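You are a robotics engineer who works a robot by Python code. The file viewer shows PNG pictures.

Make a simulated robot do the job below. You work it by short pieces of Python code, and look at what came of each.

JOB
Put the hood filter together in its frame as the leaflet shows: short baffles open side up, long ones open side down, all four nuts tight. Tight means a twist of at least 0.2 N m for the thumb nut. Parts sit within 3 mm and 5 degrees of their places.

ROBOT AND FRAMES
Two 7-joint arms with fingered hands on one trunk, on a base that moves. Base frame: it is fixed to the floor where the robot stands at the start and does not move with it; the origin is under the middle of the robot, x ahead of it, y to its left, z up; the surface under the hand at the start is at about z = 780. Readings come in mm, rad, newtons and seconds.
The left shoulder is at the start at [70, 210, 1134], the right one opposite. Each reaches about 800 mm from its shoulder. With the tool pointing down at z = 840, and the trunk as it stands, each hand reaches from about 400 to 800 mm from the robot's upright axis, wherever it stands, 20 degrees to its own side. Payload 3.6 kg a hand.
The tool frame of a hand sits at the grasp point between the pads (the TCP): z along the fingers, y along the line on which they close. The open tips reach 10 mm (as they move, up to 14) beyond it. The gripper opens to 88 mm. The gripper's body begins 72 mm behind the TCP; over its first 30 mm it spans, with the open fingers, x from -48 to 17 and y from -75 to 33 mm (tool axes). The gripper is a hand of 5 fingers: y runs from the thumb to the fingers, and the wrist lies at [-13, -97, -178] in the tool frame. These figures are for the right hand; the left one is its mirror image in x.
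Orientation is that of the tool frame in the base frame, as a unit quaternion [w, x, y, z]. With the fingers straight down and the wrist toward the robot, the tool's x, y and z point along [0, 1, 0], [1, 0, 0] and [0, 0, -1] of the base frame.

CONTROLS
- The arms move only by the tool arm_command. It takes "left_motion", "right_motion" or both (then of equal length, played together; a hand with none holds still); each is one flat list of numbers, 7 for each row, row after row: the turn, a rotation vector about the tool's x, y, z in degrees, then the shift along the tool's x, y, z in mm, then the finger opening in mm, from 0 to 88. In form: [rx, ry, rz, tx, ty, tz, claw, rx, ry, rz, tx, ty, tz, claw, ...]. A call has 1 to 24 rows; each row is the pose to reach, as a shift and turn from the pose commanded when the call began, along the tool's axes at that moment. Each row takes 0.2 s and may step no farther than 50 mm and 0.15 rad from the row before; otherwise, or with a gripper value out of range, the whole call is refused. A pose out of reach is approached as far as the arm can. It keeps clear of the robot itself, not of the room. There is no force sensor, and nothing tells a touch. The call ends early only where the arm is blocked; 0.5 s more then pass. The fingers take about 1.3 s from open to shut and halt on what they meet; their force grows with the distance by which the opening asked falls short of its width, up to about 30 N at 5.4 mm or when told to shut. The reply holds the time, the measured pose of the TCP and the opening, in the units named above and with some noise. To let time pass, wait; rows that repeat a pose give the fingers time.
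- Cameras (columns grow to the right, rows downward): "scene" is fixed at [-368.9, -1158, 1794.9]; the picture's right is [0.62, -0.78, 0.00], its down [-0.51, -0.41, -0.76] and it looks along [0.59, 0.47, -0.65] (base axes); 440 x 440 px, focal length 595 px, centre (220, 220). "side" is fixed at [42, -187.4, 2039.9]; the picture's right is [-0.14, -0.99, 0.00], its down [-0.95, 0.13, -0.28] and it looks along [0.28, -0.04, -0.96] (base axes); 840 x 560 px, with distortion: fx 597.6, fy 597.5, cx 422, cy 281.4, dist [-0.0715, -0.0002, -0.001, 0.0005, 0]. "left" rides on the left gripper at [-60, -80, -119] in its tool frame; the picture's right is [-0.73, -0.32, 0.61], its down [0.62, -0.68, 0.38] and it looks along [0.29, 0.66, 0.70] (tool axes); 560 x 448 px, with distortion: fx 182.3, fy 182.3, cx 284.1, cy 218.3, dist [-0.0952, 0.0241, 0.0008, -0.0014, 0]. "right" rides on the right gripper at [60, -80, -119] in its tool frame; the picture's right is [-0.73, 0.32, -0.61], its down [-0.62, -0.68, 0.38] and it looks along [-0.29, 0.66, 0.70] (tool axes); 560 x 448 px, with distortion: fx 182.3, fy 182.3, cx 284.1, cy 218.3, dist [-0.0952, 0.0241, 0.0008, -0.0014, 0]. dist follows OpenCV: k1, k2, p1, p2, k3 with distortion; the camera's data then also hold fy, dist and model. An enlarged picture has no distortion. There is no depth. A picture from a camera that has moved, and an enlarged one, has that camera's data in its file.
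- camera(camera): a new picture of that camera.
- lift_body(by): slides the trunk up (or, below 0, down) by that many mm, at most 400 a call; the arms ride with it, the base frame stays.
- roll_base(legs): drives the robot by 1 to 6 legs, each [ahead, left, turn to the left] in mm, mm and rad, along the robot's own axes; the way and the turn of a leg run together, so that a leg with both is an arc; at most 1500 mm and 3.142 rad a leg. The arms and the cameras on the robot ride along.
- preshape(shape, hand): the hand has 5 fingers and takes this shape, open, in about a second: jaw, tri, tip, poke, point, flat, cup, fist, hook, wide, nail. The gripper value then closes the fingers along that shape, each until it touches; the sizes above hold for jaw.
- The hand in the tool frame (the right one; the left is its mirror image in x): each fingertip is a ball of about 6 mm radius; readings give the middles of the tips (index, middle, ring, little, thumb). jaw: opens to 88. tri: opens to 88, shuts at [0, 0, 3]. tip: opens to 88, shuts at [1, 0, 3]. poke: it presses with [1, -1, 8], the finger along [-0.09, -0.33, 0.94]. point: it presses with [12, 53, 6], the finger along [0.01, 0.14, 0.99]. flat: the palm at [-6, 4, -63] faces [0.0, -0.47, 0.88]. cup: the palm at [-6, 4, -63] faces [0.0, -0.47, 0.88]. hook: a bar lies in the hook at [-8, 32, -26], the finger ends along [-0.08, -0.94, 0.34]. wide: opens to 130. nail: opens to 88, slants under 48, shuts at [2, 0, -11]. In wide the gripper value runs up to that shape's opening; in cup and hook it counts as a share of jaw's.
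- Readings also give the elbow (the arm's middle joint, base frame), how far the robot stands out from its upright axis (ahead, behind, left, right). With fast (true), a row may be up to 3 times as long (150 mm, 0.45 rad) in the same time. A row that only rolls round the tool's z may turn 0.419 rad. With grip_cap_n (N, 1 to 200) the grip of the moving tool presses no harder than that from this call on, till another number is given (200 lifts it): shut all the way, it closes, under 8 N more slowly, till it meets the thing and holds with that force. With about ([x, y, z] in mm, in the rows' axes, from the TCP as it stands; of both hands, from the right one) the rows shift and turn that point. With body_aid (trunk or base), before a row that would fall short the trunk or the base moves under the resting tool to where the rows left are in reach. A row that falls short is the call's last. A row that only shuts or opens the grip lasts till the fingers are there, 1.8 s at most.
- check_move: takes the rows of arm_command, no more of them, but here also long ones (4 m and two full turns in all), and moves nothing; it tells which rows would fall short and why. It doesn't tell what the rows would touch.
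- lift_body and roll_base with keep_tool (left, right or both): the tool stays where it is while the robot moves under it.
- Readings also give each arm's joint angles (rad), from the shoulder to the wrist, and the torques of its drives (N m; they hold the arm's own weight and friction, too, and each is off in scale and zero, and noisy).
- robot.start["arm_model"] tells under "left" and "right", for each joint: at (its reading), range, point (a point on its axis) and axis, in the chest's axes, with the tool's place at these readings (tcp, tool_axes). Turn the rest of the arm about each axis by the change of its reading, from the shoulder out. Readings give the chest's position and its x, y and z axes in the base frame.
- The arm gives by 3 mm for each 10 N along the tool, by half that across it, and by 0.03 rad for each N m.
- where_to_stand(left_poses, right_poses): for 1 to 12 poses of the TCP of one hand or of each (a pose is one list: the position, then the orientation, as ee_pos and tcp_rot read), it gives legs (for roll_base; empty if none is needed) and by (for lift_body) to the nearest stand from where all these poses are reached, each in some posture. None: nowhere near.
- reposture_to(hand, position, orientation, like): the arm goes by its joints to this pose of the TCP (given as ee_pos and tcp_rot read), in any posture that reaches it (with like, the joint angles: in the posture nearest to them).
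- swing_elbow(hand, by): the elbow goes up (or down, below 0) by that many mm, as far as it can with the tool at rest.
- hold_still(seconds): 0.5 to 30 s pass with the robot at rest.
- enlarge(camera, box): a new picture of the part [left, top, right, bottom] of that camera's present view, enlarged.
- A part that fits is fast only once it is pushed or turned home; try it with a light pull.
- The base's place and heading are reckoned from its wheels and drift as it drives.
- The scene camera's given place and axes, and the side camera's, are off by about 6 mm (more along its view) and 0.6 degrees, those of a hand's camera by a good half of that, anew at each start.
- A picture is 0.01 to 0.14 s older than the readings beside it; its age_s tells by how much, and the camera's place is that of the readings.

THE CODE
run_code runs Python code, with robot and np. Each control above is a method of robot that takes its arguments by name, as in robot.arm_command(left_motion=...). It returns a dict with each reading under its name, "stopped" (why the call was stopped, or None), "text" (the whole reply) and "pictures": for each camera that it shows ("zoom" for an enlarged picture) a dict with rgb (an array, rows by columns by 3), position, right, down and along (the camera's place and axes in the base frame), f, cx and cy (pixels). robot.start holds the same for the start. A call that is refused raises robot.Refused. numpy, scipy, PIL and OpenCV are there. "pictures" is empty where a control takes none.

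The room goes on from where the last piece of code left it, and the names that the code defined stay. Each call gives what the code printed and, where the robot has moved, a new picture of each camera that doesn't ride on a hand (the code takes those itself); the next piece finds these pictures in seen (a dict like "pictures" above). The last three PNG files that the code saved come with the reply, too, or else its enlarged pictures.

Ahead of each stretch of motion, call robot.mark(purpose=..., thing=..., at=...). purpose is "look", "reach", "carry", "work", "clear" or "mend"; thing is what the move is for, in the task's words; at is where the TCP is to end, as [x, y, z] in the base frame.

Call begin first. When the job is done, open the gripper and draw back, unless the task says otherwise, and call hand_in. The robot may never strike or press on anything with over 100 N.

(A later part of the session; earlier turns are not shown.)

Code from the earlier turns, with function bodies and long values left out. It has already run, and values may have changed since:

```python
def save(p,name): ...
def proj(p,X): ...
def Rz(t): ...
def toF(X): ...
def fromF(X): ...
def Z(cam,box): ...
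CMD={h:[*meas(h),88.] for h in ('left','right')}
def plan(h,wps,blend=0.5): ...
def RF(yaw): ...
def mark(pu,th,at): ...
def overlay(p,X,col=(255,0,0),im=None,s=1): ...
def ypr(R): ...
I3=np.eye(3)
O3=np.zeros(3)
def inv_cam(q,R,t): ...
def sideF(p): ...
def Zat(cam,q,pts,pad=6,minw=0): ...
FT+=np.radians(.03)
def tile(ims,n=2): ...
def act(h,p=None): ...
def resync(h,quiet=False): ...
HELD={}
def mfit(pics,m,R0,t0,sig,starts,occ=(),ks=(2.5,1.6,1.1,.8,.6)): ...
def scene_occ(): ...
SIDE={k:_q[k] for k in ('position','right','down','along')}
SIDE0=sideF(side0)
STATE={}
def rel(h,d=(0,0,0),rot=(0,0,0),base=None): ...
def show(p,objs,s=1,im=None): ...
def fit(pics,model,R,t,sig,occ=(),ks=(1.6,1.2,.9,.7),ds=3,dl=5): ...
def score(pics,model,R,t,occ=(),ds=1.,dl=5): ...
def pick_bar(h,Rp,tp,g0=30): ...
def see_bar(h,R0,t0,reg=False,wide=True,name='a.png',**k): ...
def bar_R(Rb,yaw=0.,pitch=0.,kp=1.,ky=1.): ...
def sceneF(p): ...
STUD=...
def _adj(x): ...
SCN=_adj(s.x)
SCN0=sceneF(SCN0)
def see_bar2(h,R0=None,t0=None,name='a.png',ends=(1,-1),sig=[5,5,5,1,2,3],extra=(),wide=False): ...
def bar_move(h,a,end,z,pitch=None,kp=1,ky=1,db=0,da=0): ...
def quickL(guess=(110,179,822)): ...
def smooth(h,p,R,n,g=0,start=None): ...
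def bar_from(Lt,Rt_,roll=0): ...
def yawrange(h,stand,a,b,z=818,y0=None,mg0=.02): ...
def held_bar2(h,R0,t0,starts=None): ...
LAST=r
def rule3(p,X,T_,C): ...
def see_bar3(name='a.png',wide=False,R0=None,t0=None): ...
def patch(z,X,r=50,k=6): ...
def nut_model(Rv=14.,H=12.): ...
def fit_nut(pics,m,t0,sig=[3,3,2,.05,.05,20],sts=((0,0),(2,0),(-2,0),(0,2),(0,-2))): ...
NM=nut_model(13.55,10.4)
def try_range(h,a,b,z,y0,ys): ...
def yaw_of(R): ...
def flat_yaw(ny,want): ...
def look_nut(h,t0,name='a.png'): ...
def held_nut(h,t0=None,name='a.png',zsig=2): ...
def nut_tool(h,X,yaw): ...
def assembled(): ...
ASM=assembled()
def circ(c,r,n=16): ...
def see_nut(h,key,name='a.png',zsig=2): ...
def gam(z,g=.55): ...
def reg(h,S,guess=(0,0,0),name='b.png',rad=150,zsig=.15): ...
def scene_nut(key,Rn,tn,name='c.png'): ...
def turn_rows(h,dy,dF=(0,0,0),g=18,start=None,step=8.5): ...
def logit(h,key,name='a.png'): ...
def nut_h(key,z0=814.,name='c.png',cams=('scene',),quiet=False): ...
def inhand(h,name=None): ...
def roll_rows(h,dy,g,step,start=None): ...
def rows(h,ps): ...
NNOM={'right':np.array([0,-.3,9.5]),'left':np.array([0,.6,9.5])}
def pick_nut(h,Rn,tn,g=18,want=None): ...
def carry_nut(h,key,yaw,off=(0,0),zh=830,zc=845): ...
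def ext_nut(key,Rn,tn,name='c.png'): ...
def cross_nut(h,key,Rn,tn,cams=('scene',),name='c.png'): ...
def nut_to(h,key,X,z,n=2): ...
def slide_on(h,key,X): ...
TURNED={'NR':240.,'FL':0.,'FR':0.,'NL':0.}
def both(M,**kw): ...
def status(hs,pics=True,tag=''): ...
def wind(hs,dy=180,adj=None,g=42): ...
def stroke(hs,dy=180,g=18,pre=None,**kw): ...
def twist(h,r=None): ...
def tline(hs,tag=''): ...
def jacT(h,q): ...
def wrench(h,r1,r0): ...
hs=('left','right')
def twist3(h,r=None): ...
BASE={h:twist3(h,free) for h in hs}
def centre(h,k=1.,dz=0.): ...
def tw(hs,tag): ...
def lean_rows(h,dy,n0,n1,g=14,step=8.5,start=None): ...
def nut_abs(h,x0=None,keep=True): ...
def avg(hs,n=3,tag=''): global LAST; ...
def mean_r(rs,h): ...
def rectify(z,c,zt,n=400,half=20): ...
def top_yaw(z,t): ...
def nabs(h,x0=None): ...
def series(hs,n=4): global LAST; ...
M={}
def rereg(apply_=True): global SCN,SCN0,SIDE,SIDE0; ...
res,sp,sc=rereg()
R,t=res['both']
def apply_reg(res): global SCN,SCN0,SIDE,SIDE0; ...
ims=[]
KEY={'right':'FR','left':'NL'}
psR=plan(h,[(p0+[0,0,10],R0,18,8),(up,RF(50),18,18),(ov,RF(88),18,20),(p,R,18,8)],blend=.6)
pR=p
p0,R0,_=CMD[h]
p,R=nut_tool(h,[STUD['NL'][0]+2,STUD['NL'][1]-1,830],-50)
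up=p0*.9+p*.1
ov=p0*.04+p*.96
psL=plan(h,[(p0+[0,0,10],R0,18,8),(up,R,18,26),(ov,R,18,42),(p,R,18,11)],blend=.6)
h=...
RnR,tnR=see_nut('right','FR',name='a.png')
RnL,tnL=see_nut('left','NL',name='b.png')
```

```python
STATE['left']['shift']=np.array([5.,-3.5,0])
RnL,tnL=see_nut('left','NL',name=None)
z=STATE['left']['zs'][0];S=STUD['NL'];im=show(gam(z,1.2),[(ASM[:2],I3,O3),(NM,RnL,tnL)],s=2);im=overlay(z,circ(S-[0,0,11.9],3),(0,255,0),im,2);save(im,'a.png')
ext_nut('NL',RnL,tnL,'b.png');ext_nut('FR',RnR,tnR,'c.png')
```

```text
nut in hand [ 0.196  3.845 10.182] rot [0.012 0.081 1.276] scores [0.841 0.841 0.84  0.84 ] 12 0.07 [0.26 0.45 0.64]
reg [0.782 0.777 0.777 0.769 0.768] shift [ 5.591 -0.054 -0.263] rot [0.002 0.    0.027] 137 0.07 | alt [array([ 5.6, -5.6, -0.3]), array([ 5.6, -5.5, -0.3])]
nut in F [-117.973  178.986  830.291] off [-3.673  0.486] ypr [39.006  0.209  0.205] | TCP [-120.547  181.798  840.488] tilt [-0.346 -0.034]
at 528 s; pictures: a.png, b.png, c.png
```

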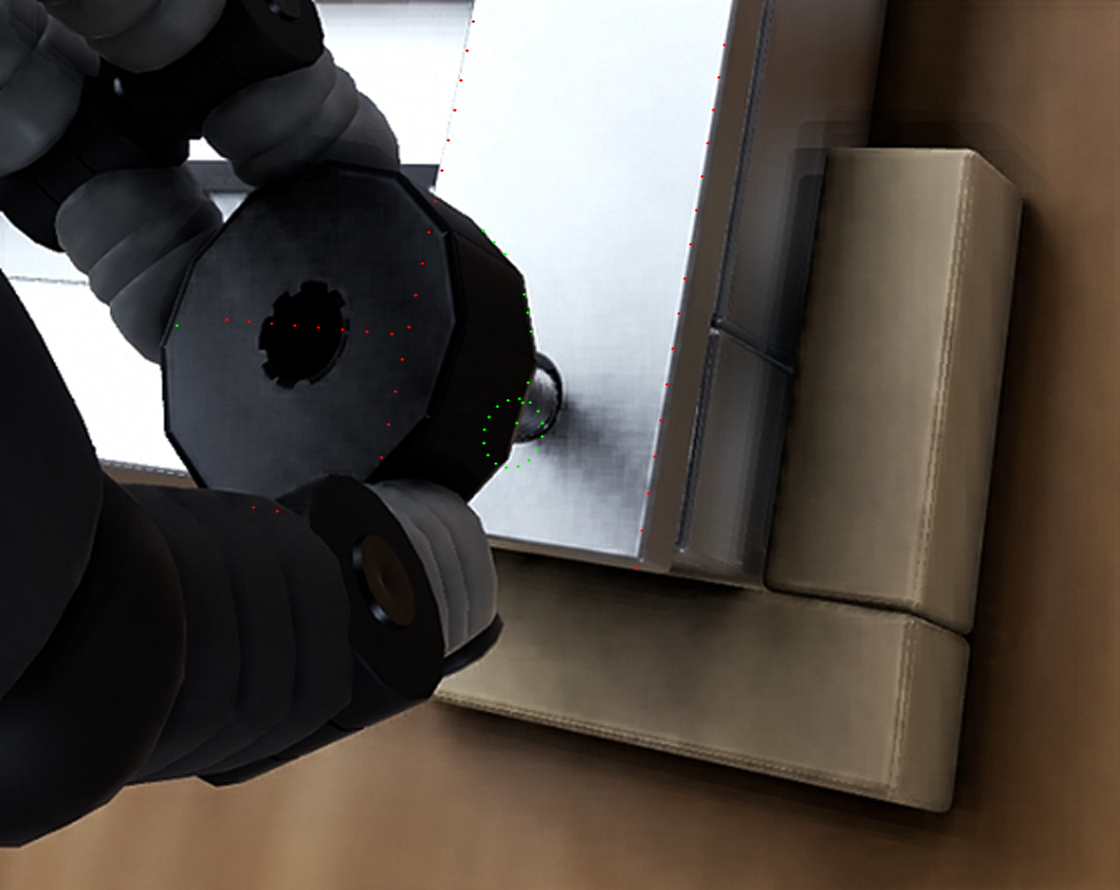

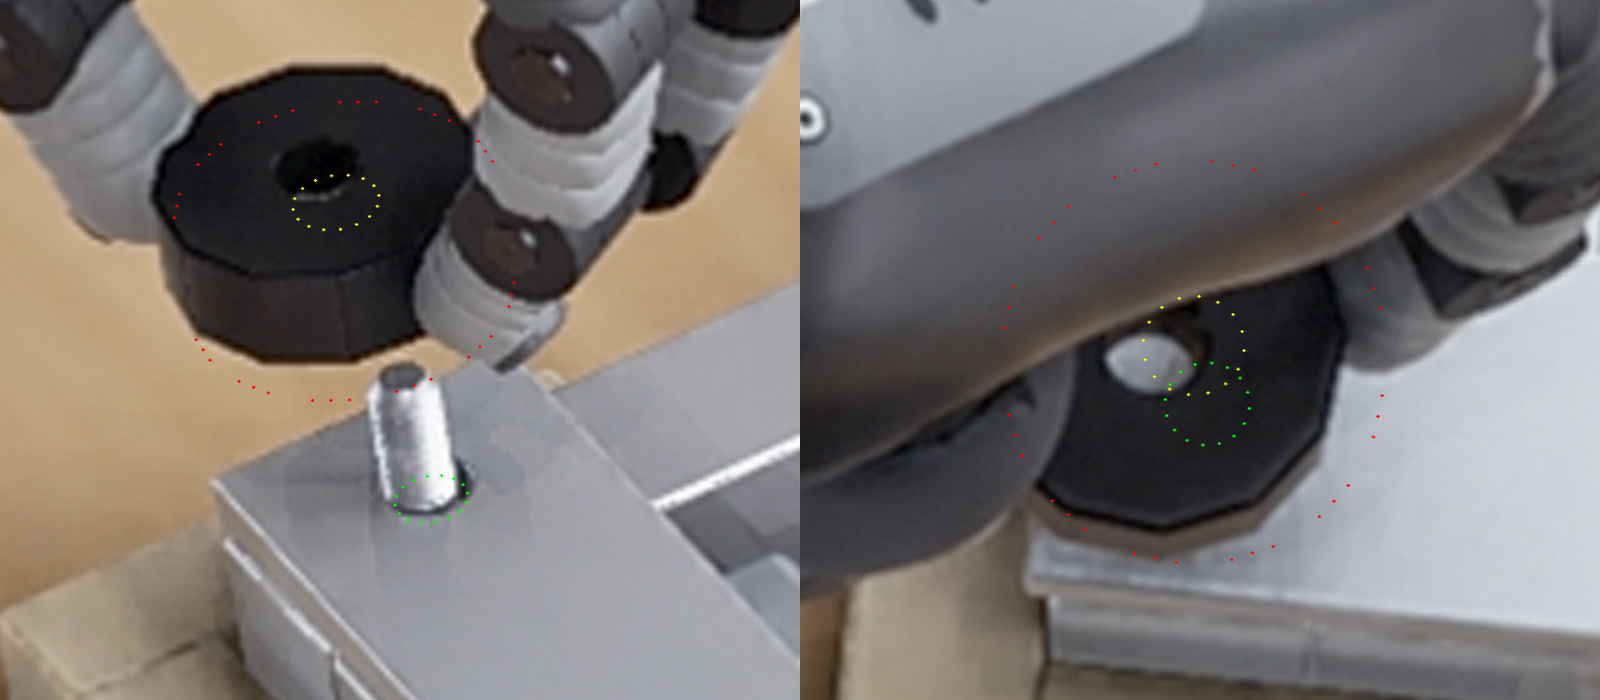

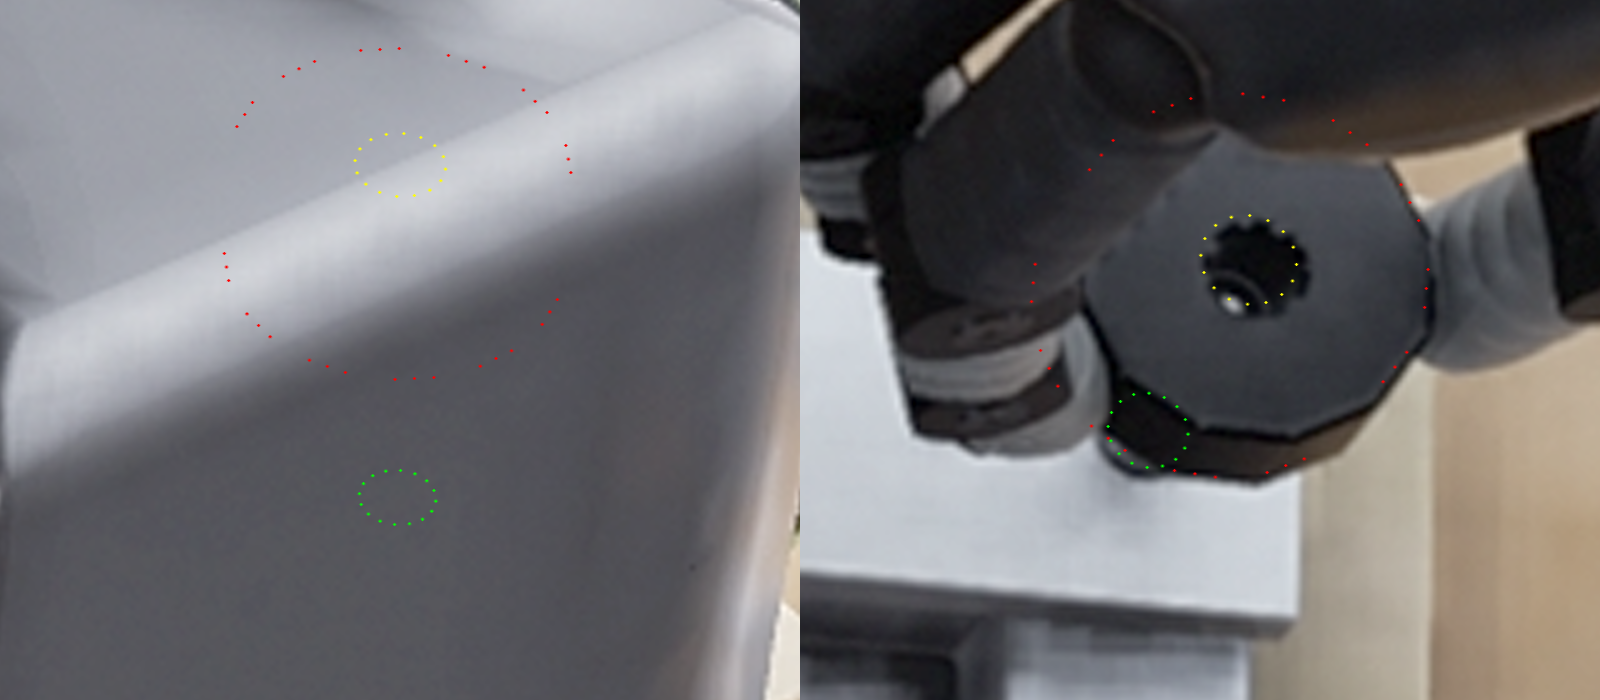

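```python
apply_reg({'scene':(I3,np.array([0,1.3,0.]))})
def both_cams(key,R0,t0,name='b.png'):
    S=STUD[key];zs=[sceneF(Zat('scene',SCN0,[S])),sideF(Zat('side',SIDE0,[S]))]
    o=mfit(zs,NM,R0,np.array(t0,float),[2,2,2,.02,.02,5],[(a,b,c,0,0,0) for a,b,c in ((0,0,0),(1,0,0),(-1,0,0),(0,1,0),(0,-1,0),(0,0,1),(0,0,-1))],ks=(1.5,1.,.7,.5));sc,R,t,inf=o[0]
    print(key,'fixed cams',t,'off',t[:2]-S[:2],np.round([k[0] for k in o[:4]],2),inf['n'],inf['med'],inf['sd'][:3])
    if name: ext_nut(key,R,t,name)
    return R,t
RL_,XL=both_cams('NL',RnL,[-117.8,181.3,831])
X1,X2=cross_nut('right','FR',RnR,tnR,cams=('side',),name='c.png')
```

```text
NL fixed cams [-117.721  181.854  831.274] off [-3.421  3.354] [0.56 0.56 0.56 0.56] 57 0.13 [0.11 0.15 0.15]
fixed cam score 0.42 n 19 closest points [ 113.479 -176.906  831.582] [ 113.944 -176.857  831.762] | off [-0.588  1.619]
at 528 s; pictures: b.png, c.png
```

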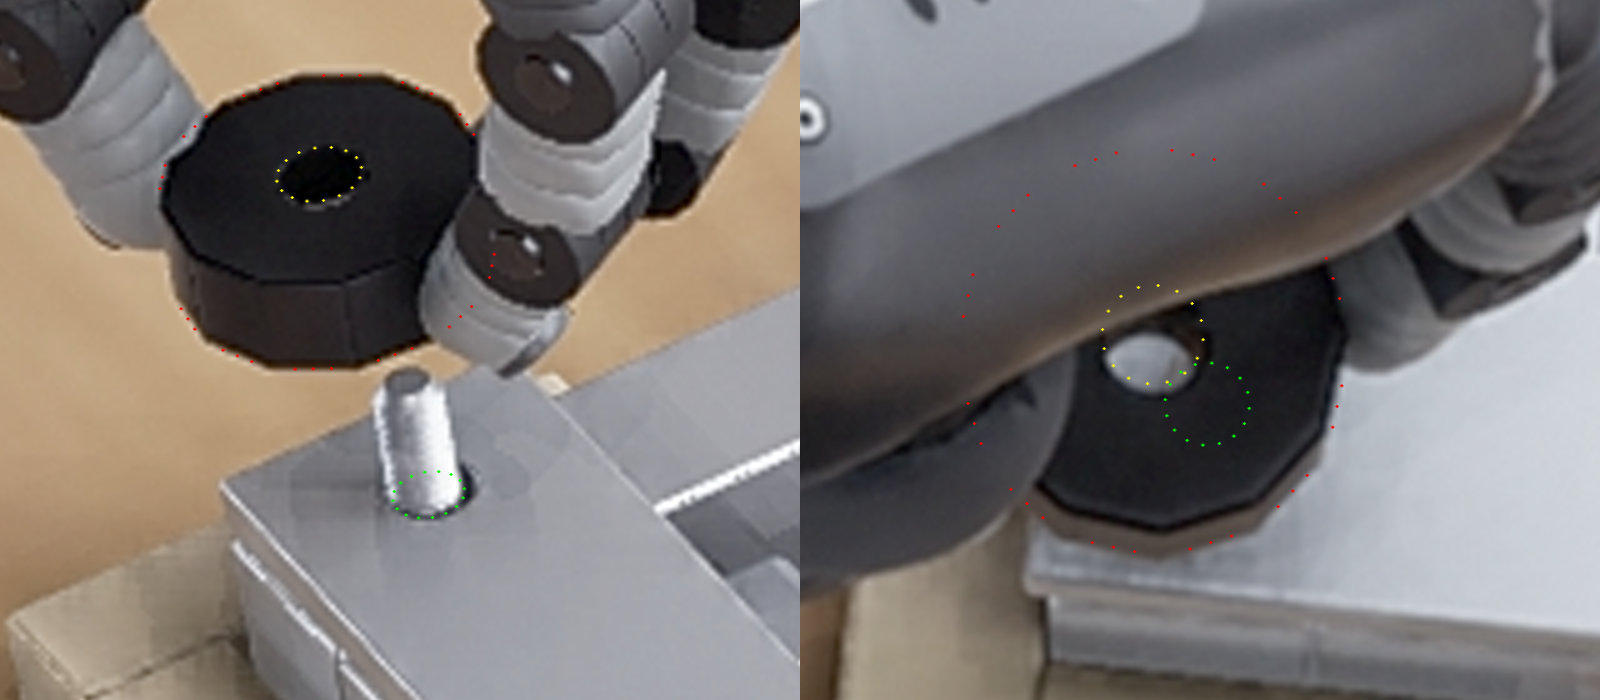

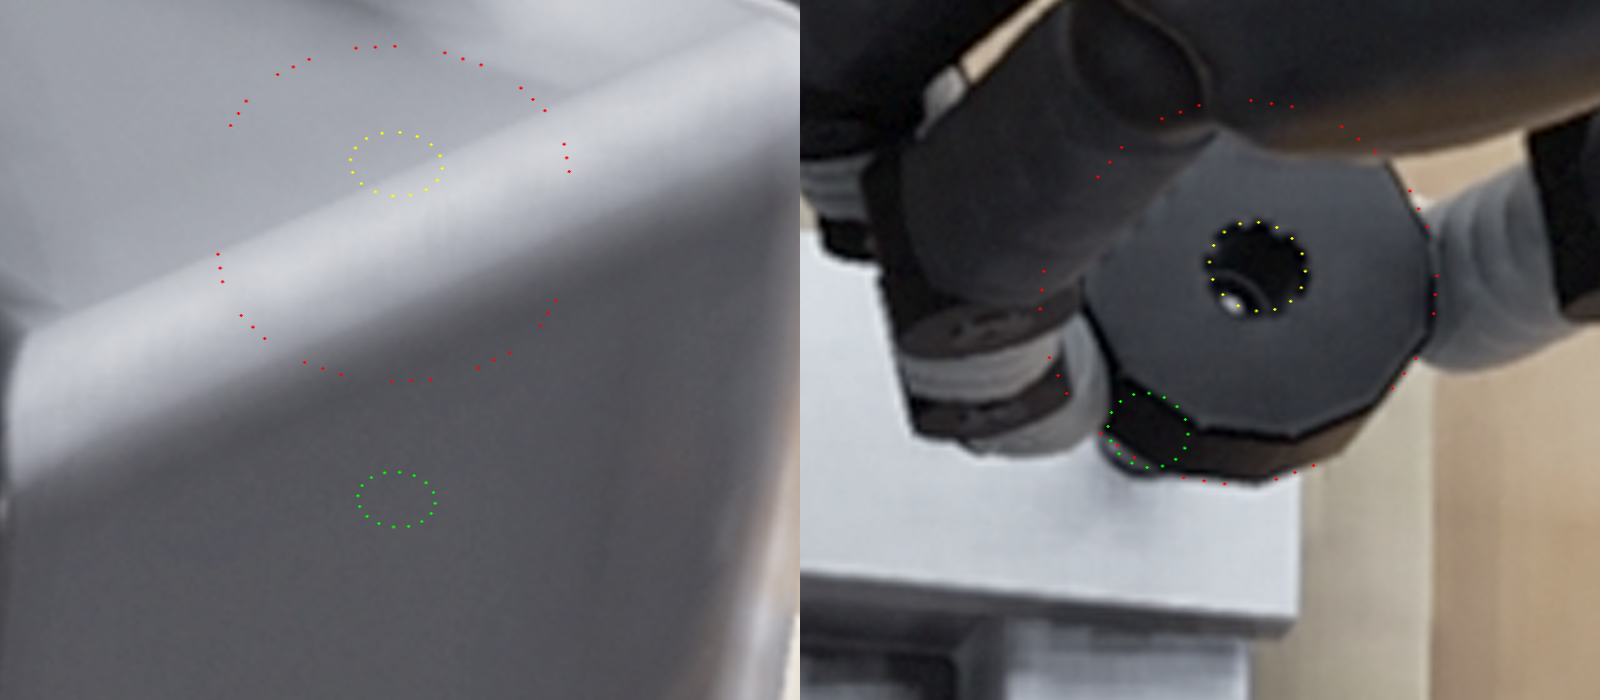

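```python
XR=(X1+X2)/2;XL=XL+[-.15,-.2,0]
both({'right':nut_to('right','FR',XR,824.5),'left':nut_to('left','NL',XL,824.5)})
RnR,tnR=see_nut('right','FR',name='a.png')
X1,X2=cross_nut('right','FR',RnR,tnR,cams=('side',),name='c.png')
RL_,XL=both_cams('NL',RL_,[-114.3,178.5,824.5]);inhand('left')
```

```text
nut in hand [1.929 0.292 8.583] rot [ 0.009 -0.007 20.059] scores [0.853 0.853 0.853 0.852] 20 0.04 [0.18 0.32 0.44]
reg [0.729 0.729 0.729 0.729 0.729] shift [ 0.364 -2.074 -1.016] rot [-0.001  0.003  0.204] 267 0.06 | alt [array([ 0.4, -2.1, -1. ]), array([ 0.4, -2.1, -1. ])]
nut in F [ 114.822 -177.89   822.817] off [0.522 0.61 ] ypr [164.597  -0.049   0.119] | TCP [ 116.782 -178.011  831.398] tilt [-0.085 -0.092]
fixed cam score 0.42 n 20 closest points [ 113.85  -178.893  824.365] [ 114.233 -178.862  824.516] | off [-0.259 -0.378]
NL fixed cams [-114.262  178.498  823.645] off [ 0.038 -0.002] [0.59 0.59 0.59 0.59] 61 0.14 [0.11 0.15 0.15]
nut in hand [ 0.029  3.818 10.988] rot [0.002 0.08  1.318] scores [0.823 0.78  0.776 0.775] 12 0.08 [0.28 0.51 0.74]
[8.35, -0.49, 5.81, 1.73, -0.17, 0.56, -0.02] [-6.5, 16.2, 3.8] [6.7, 15.0, 2.2] [-1.5, -17.5, 2.9]
at 529 s; pictures: scene, side, a.png, c.png, b.png
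```

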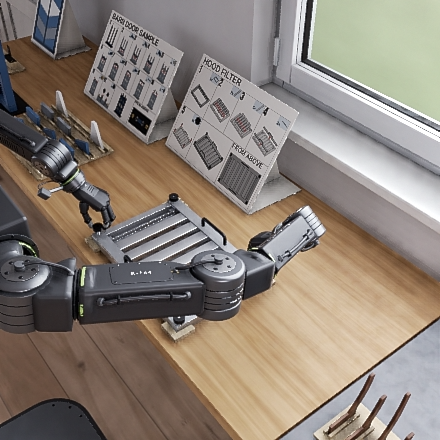

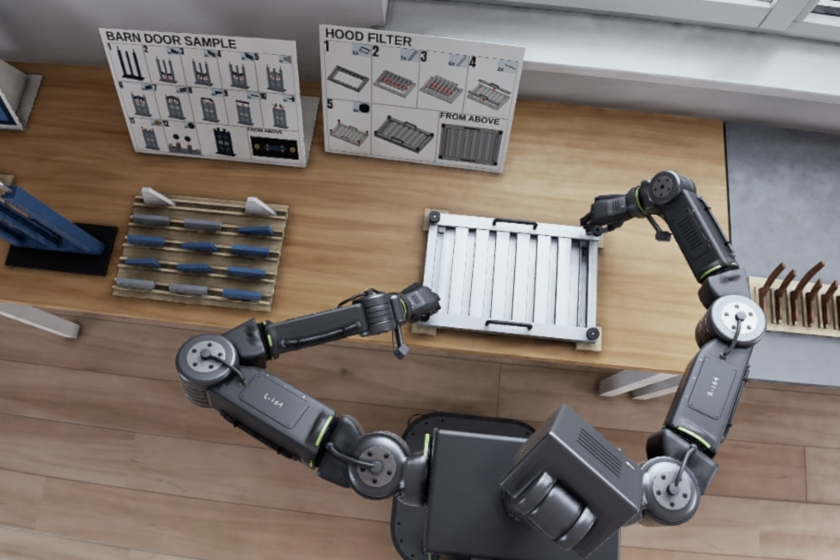

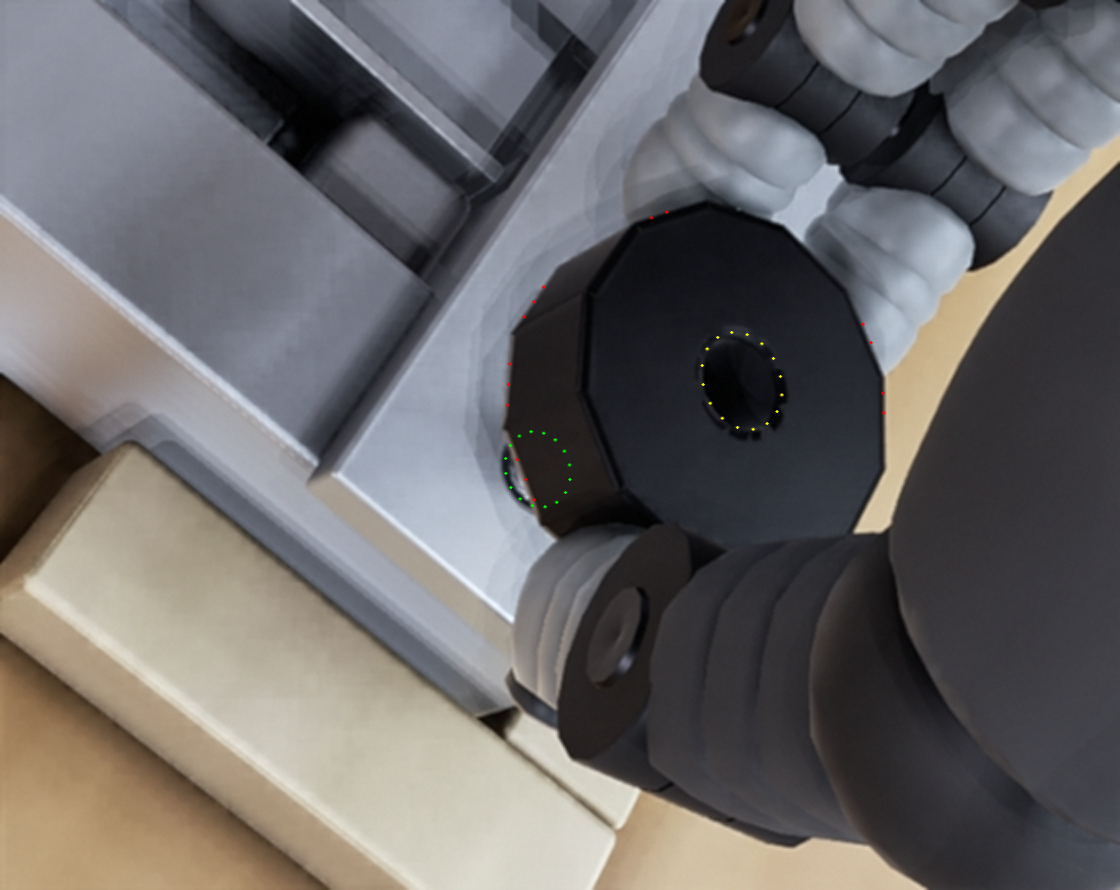

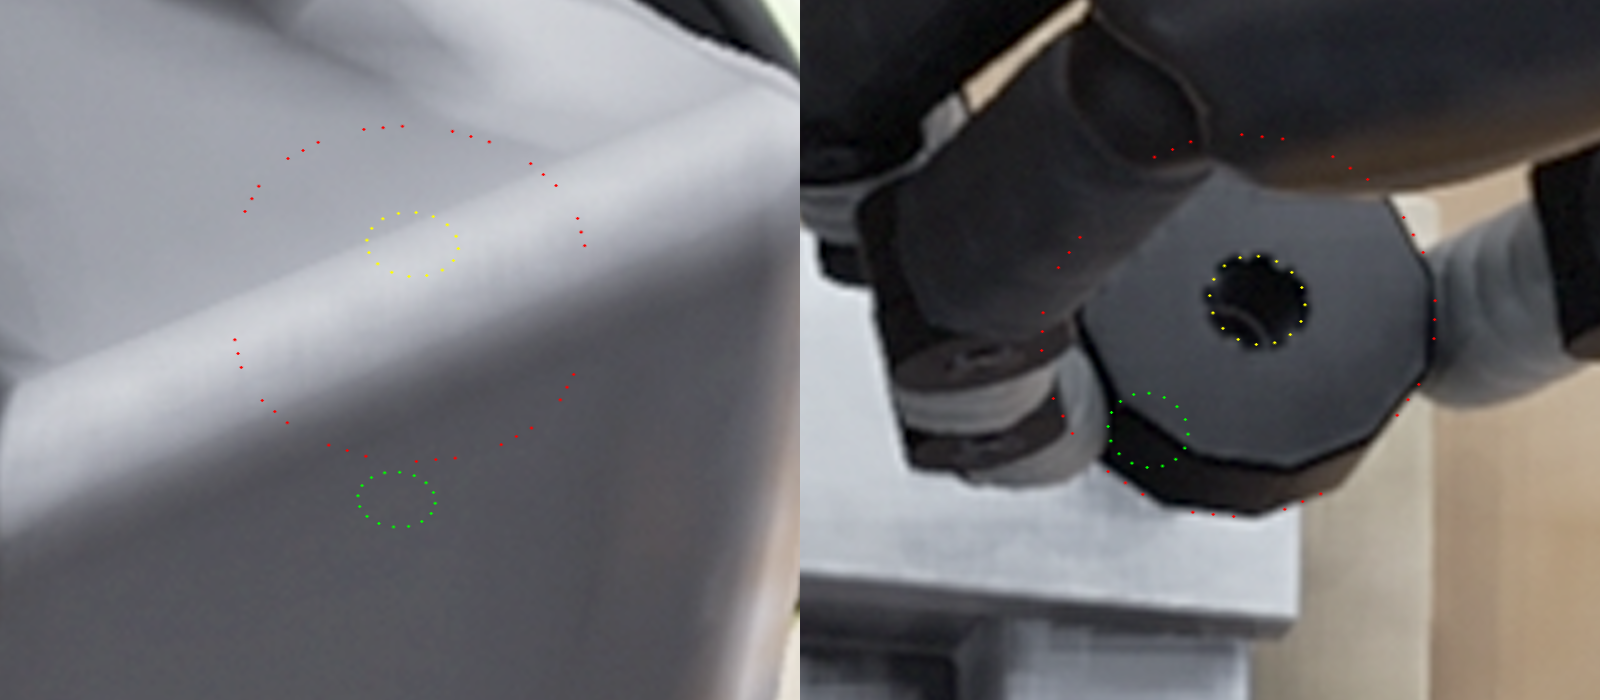

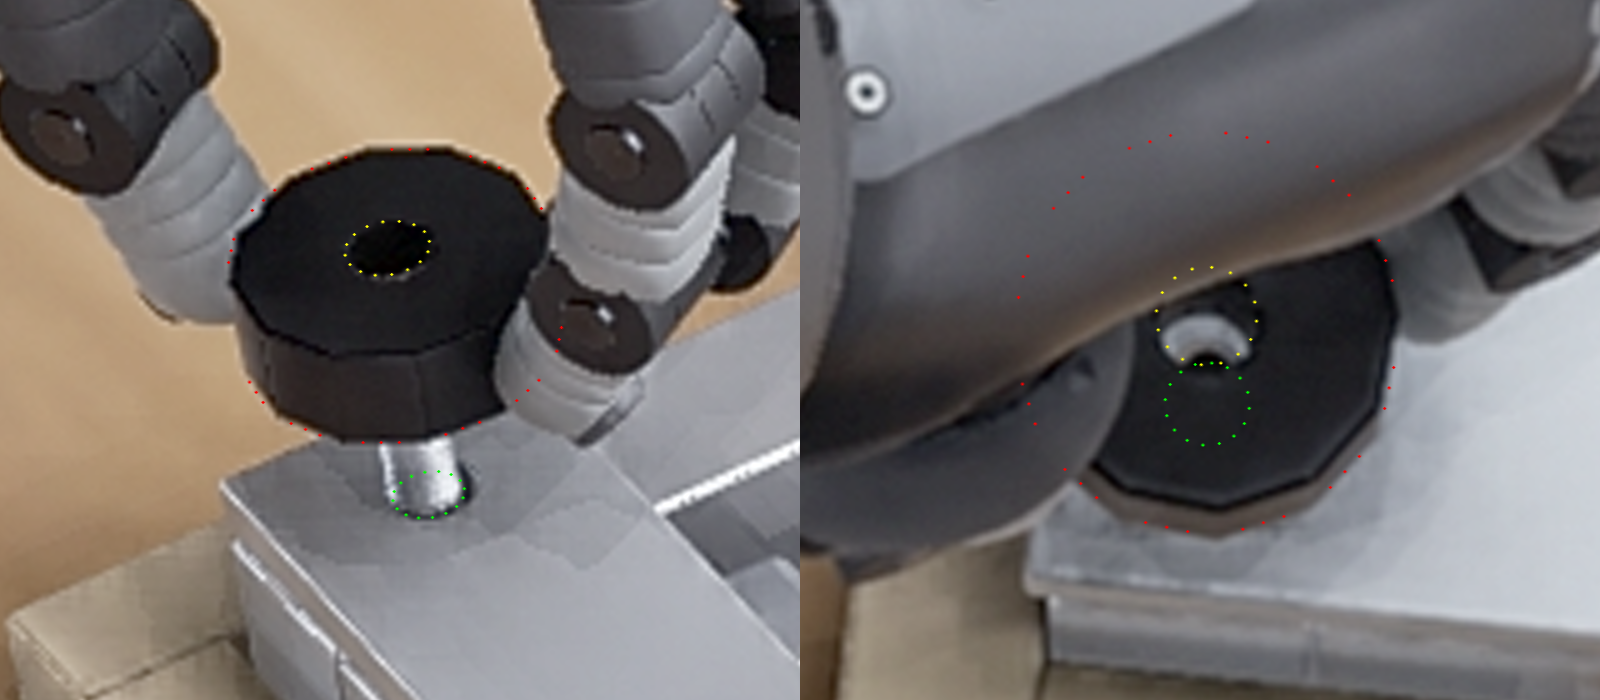

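```python
XR=np.array([114.25,-178.6,824.]);XL=np.array([-114.4,178.4,823.7])
r_hover=LAST
for h in hs: BASE[h]=twist3(h)
both({'right':nut_to('right','FR',XR,XR[2]-4.2,3),'left':nut_to('left','NL',XL,XL[2]-4.2,3)})
for h in hs: inhand(h);print(h,wrench(h,LAST,r_hover)[0])
nut_h('FR',819.8,name='a.png',cams=('side',));both_cams('NL',RL_,[-114.3,178.5,819.5])
```

```text
nut in hand [ 0.125  4.241 11.078] rot [ 0.026 -0.018 30.944] scores [0.823 0.822 0.816 0.776] 12 0.06 [0.24 0.4  0.57]
[8.35, 0.09, 5.82, 1.88, -0.13, 0.54, -0.03] [-7.9, 15.8, 4.9] [7.9, 15.6, 3.3] [-0.2, -16.4, 2.6]
left [-0.061 -1.179 -1.271 -0.012 -0.005  0.014]
nut in hand [ 1.843 -0.102  8.373] rot [-0.032 -0.005 21.908] scores [0.819 0.817 0.816 0.816] 17 0.03 [0.2  0.35 0.46]
[14.37, 0.91, 2.99, -1.1, 0.31, 0.07, 0.01] [7.3, 15.0, 3.2] [-6.9, 15.5, 3.3] [-0.4, -17.7, 3.5]
right [ 0.119 -0.541  0.271 -0.02  -0.012  0.069]
FR height [ 114.298 -178.505  820.493] yaw 10.5 [0.351 0.349 0.347 0.303] [820.493 820.554 820.697 820.341] 22 0.27
NL fixed cams [-113.941  177.856  819.613] off [ 0.359 -0.644] [0.56 0.56 0.56 0.56] 59 0.13 [0.11 0.14 0.14]
at 530 s; pictures: scene, side, a.png, b.png
```

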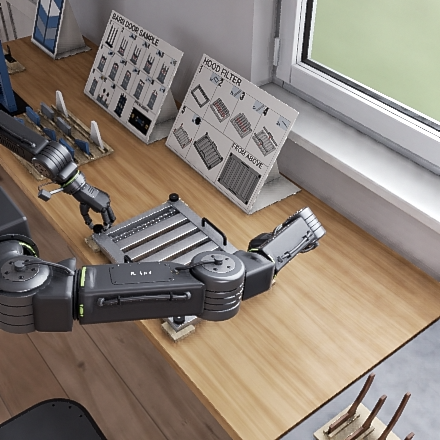

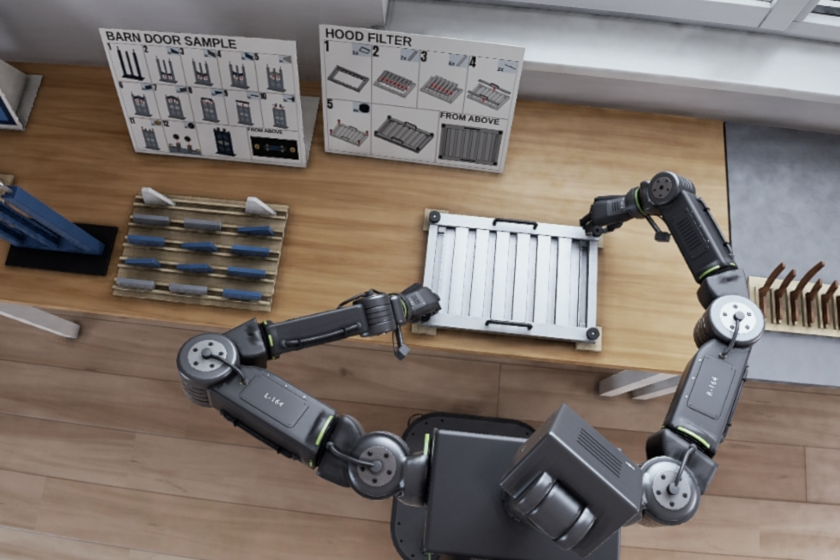

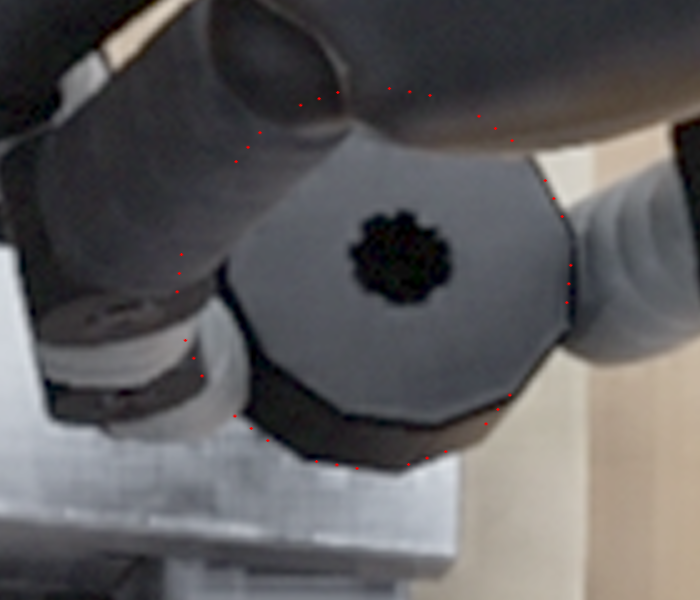

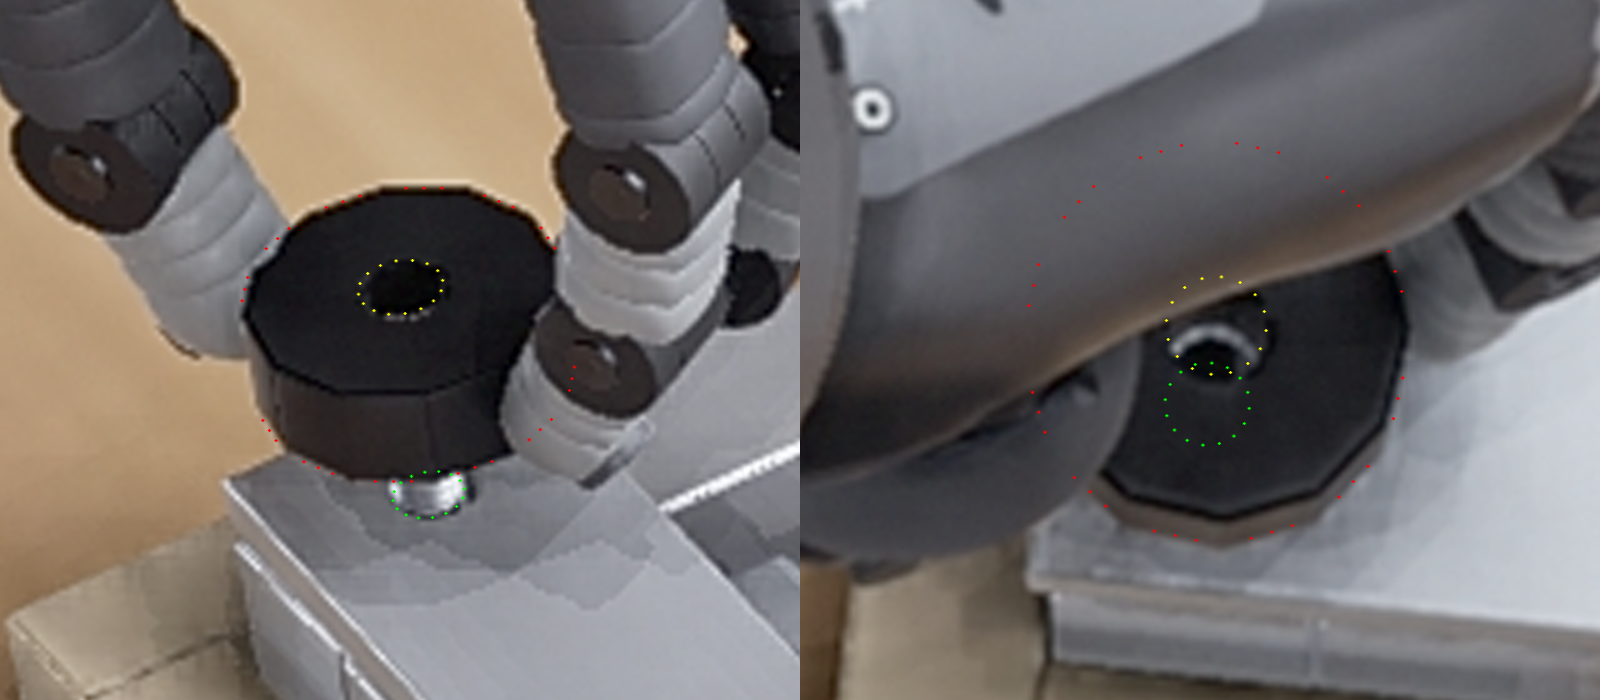

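```python
M={}
for h,zn,d in (('right',820.1,(0,0)),('left',819.6,(-.1,.2))):
    p,R=rel(h,(d[0],d[1],813.5-zn));p0=CMD[h][0];M[h]=[(p0+(p-p0)*k,R,18) for k in (.4,.75,1)]
both(M)
for h in hs: inhand(h);print(h,wrench(h,LAST,r_hover)[0])
nut_h('FR',815.3,name='a.png',cams=('side',));both_cams('NL',RL_,[-114.3,178.5,815.3])
```

```text
nut in hand [ 0.158  4.884 10.657] rot [ 0.001 -0.046  1.089] scores [0.835 0.835 0.835 0.835] 12 0.03 [0.23 0.41 0.59]
[7.59, 0.31, 4.73, 1.76, 0.08, 0.08, -0.06] [-7.9, 15.8, 4.9] [7.9, 13.4, 2.6] [-0.2, -16.4, 2.6]
left [-0.44  -3.358  0.328 -0.007 -0.014  0.027]
nut in hand [2.326 0.305 8.013] rot [ 0.084  0.092 -6.183] scores [0.81  0.81  0.809 0.809] 19 0.05 [0.2  0.32 0.42]
[14.2, 0.76, 2.53, -2.16, 0.07, 0.14, -0.04] [6.6, 16.3, 3.5] [-6.9, 15.5, 3.3] [0.2, -17.9, 2.8]
right [-0.644 -1.636  1.023 -0.026  0.006  0.047]
FR height [ 114.297 -178.503  814.76 ] yaw 10.7 [0.362 0.36  0.356 0.331] [814.76  814.677 814.535 814.959] 14 0.26
NL fixed cams [-114.367  177.983  815.383] off [-0.067 -0.517] [0.51 0.5  0.5  0.5 ] 49 0.13 [0.11 0.18 0.18]
at 532 s; pictures: scene, side, a.png, b.png
```

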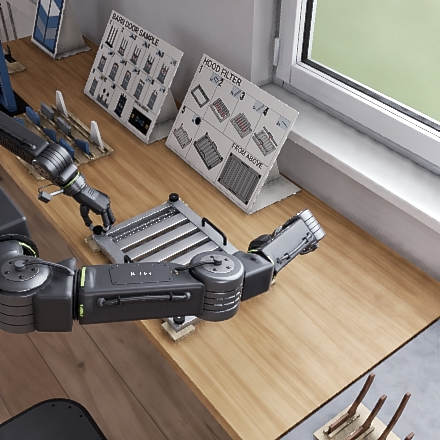

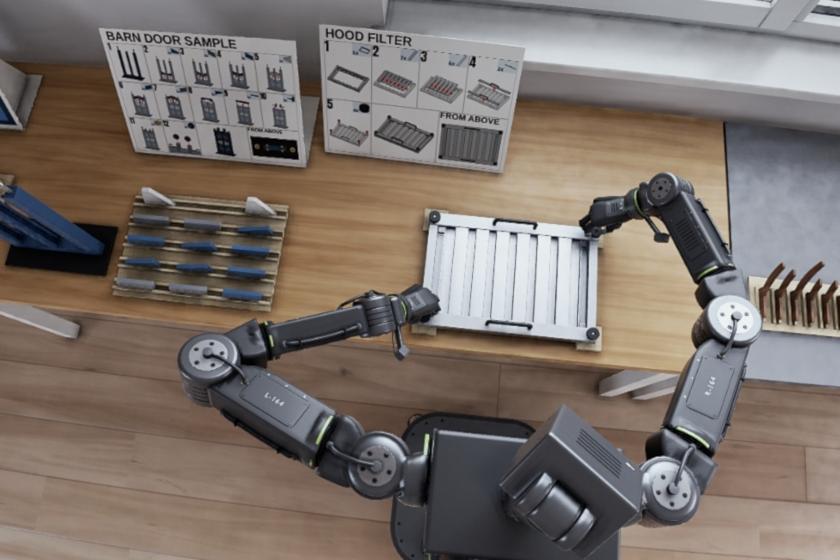

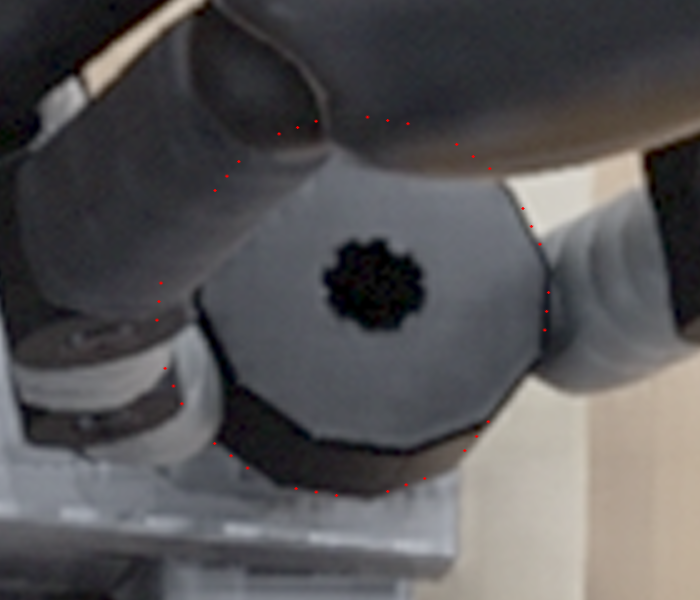

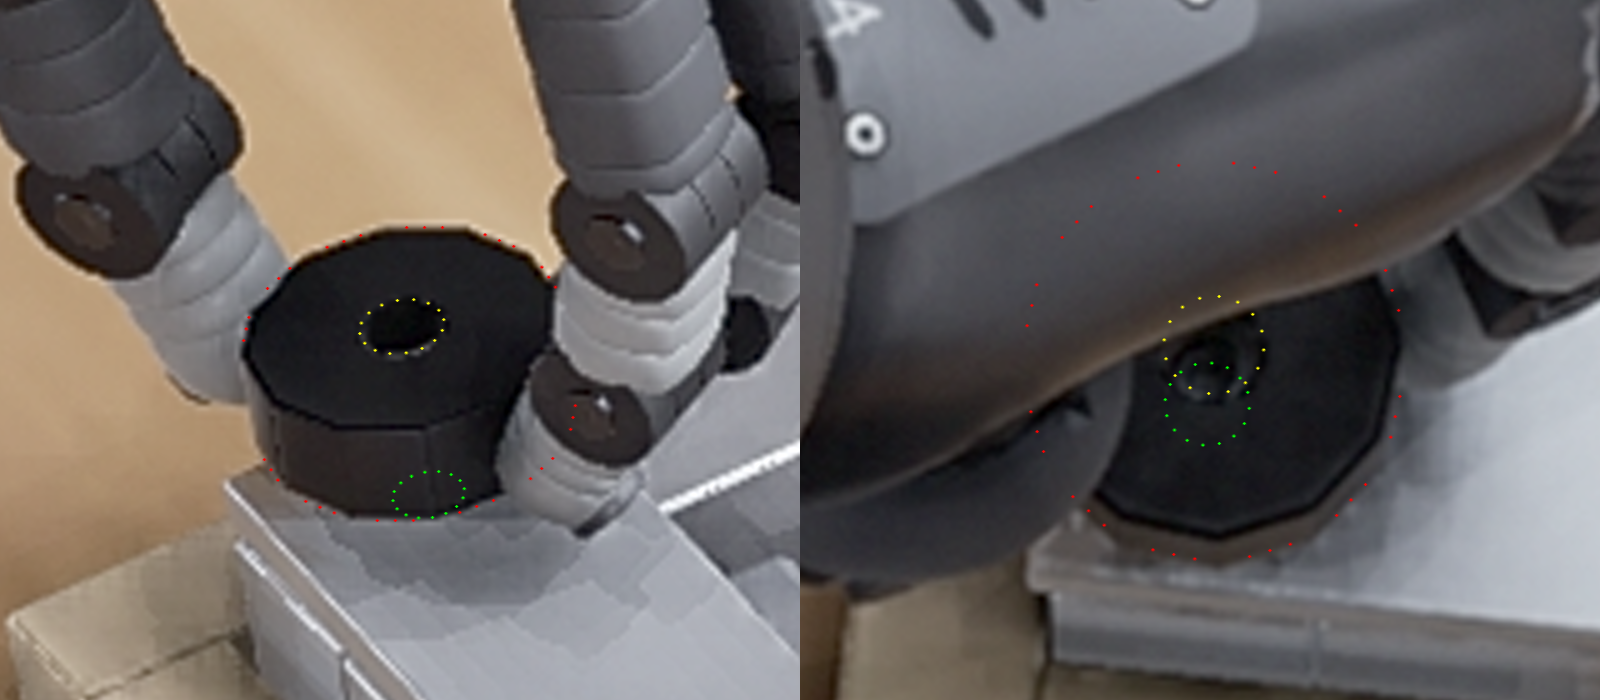

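```python
mark('work','thumb nut',CMD['right'][0])
M={}
for h in hs:
    p,R=rel(h,(0,0,-1.));M[h]=[(p,R,18)]+turn_rows(h,-180,(0,0,-.5),g=18,start=(p,R,18),step=180/21+1e-6);TURNED[KEY[h]]+=180
both(M,grip_cap_n=15)
tw(hs,'s1');o,ims=status(hs,tag='s1');save(tile(ims,2),'a.png')
for h in hs:
    p,R=act(h);print(h,'act-cmd F',(p-CMD[h][0])@Rz(FT))
nut_h('FR',814.8,name='b.png',cams=('scene','side'));nut_h('NL',814.8,name='c.png',cams=('scene','side'))
```

```text
s1 left twist 0.16 F [-5.8  0.3] w 18.5 tips [-8.2, 15.2, 2.7] [7.1, 15.7, 3.4] [0.1, -17.0, 2.3] t 536.7
s1 right twist 0.08 F [3.4 0.1] w 18.5 tips [6.7, 14.1, 3.1] [-7.8, 14.5, 2.8] [-0.4, -18.5, 2.8] t 536.7
s1 left NL turned  180 yaw  130 nut [-0.7  1.5 11. ] 10.1 sc 0.45 w 18.5 tq [16.18, -0.09, 3.7, -1.84, -0.97, -1.05, 0.04] t 536.7
s1 right FR turned  180 yaw  -85 nut [-0.1 -0.3  7.4] 23.0 sc 0.79 w 18.5 tq [17.17, -0.14, 1.42, -6.64, -0.73, 0.13, 0.14] t 536.7
left act-cmd F [-0.877 -2.223 -1.071]
right act-cmd F [-1.633 -1.271  0.124]
FR height [ 114.298 -178.499  813.909] yaw 18.3 [0.395 0.392 0.39  0.39 ] [813.909 813.986 813.875 813.897] 45 0.11
NL height [-114.299  178.499  815.045] yaw 10.5 [0.238 0.237 0.236 0.228] [815.045 814.999 815.022 815.021] 20 0.07
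at 537 s; pictures: scene, side, a.png, b.png, c.png
```

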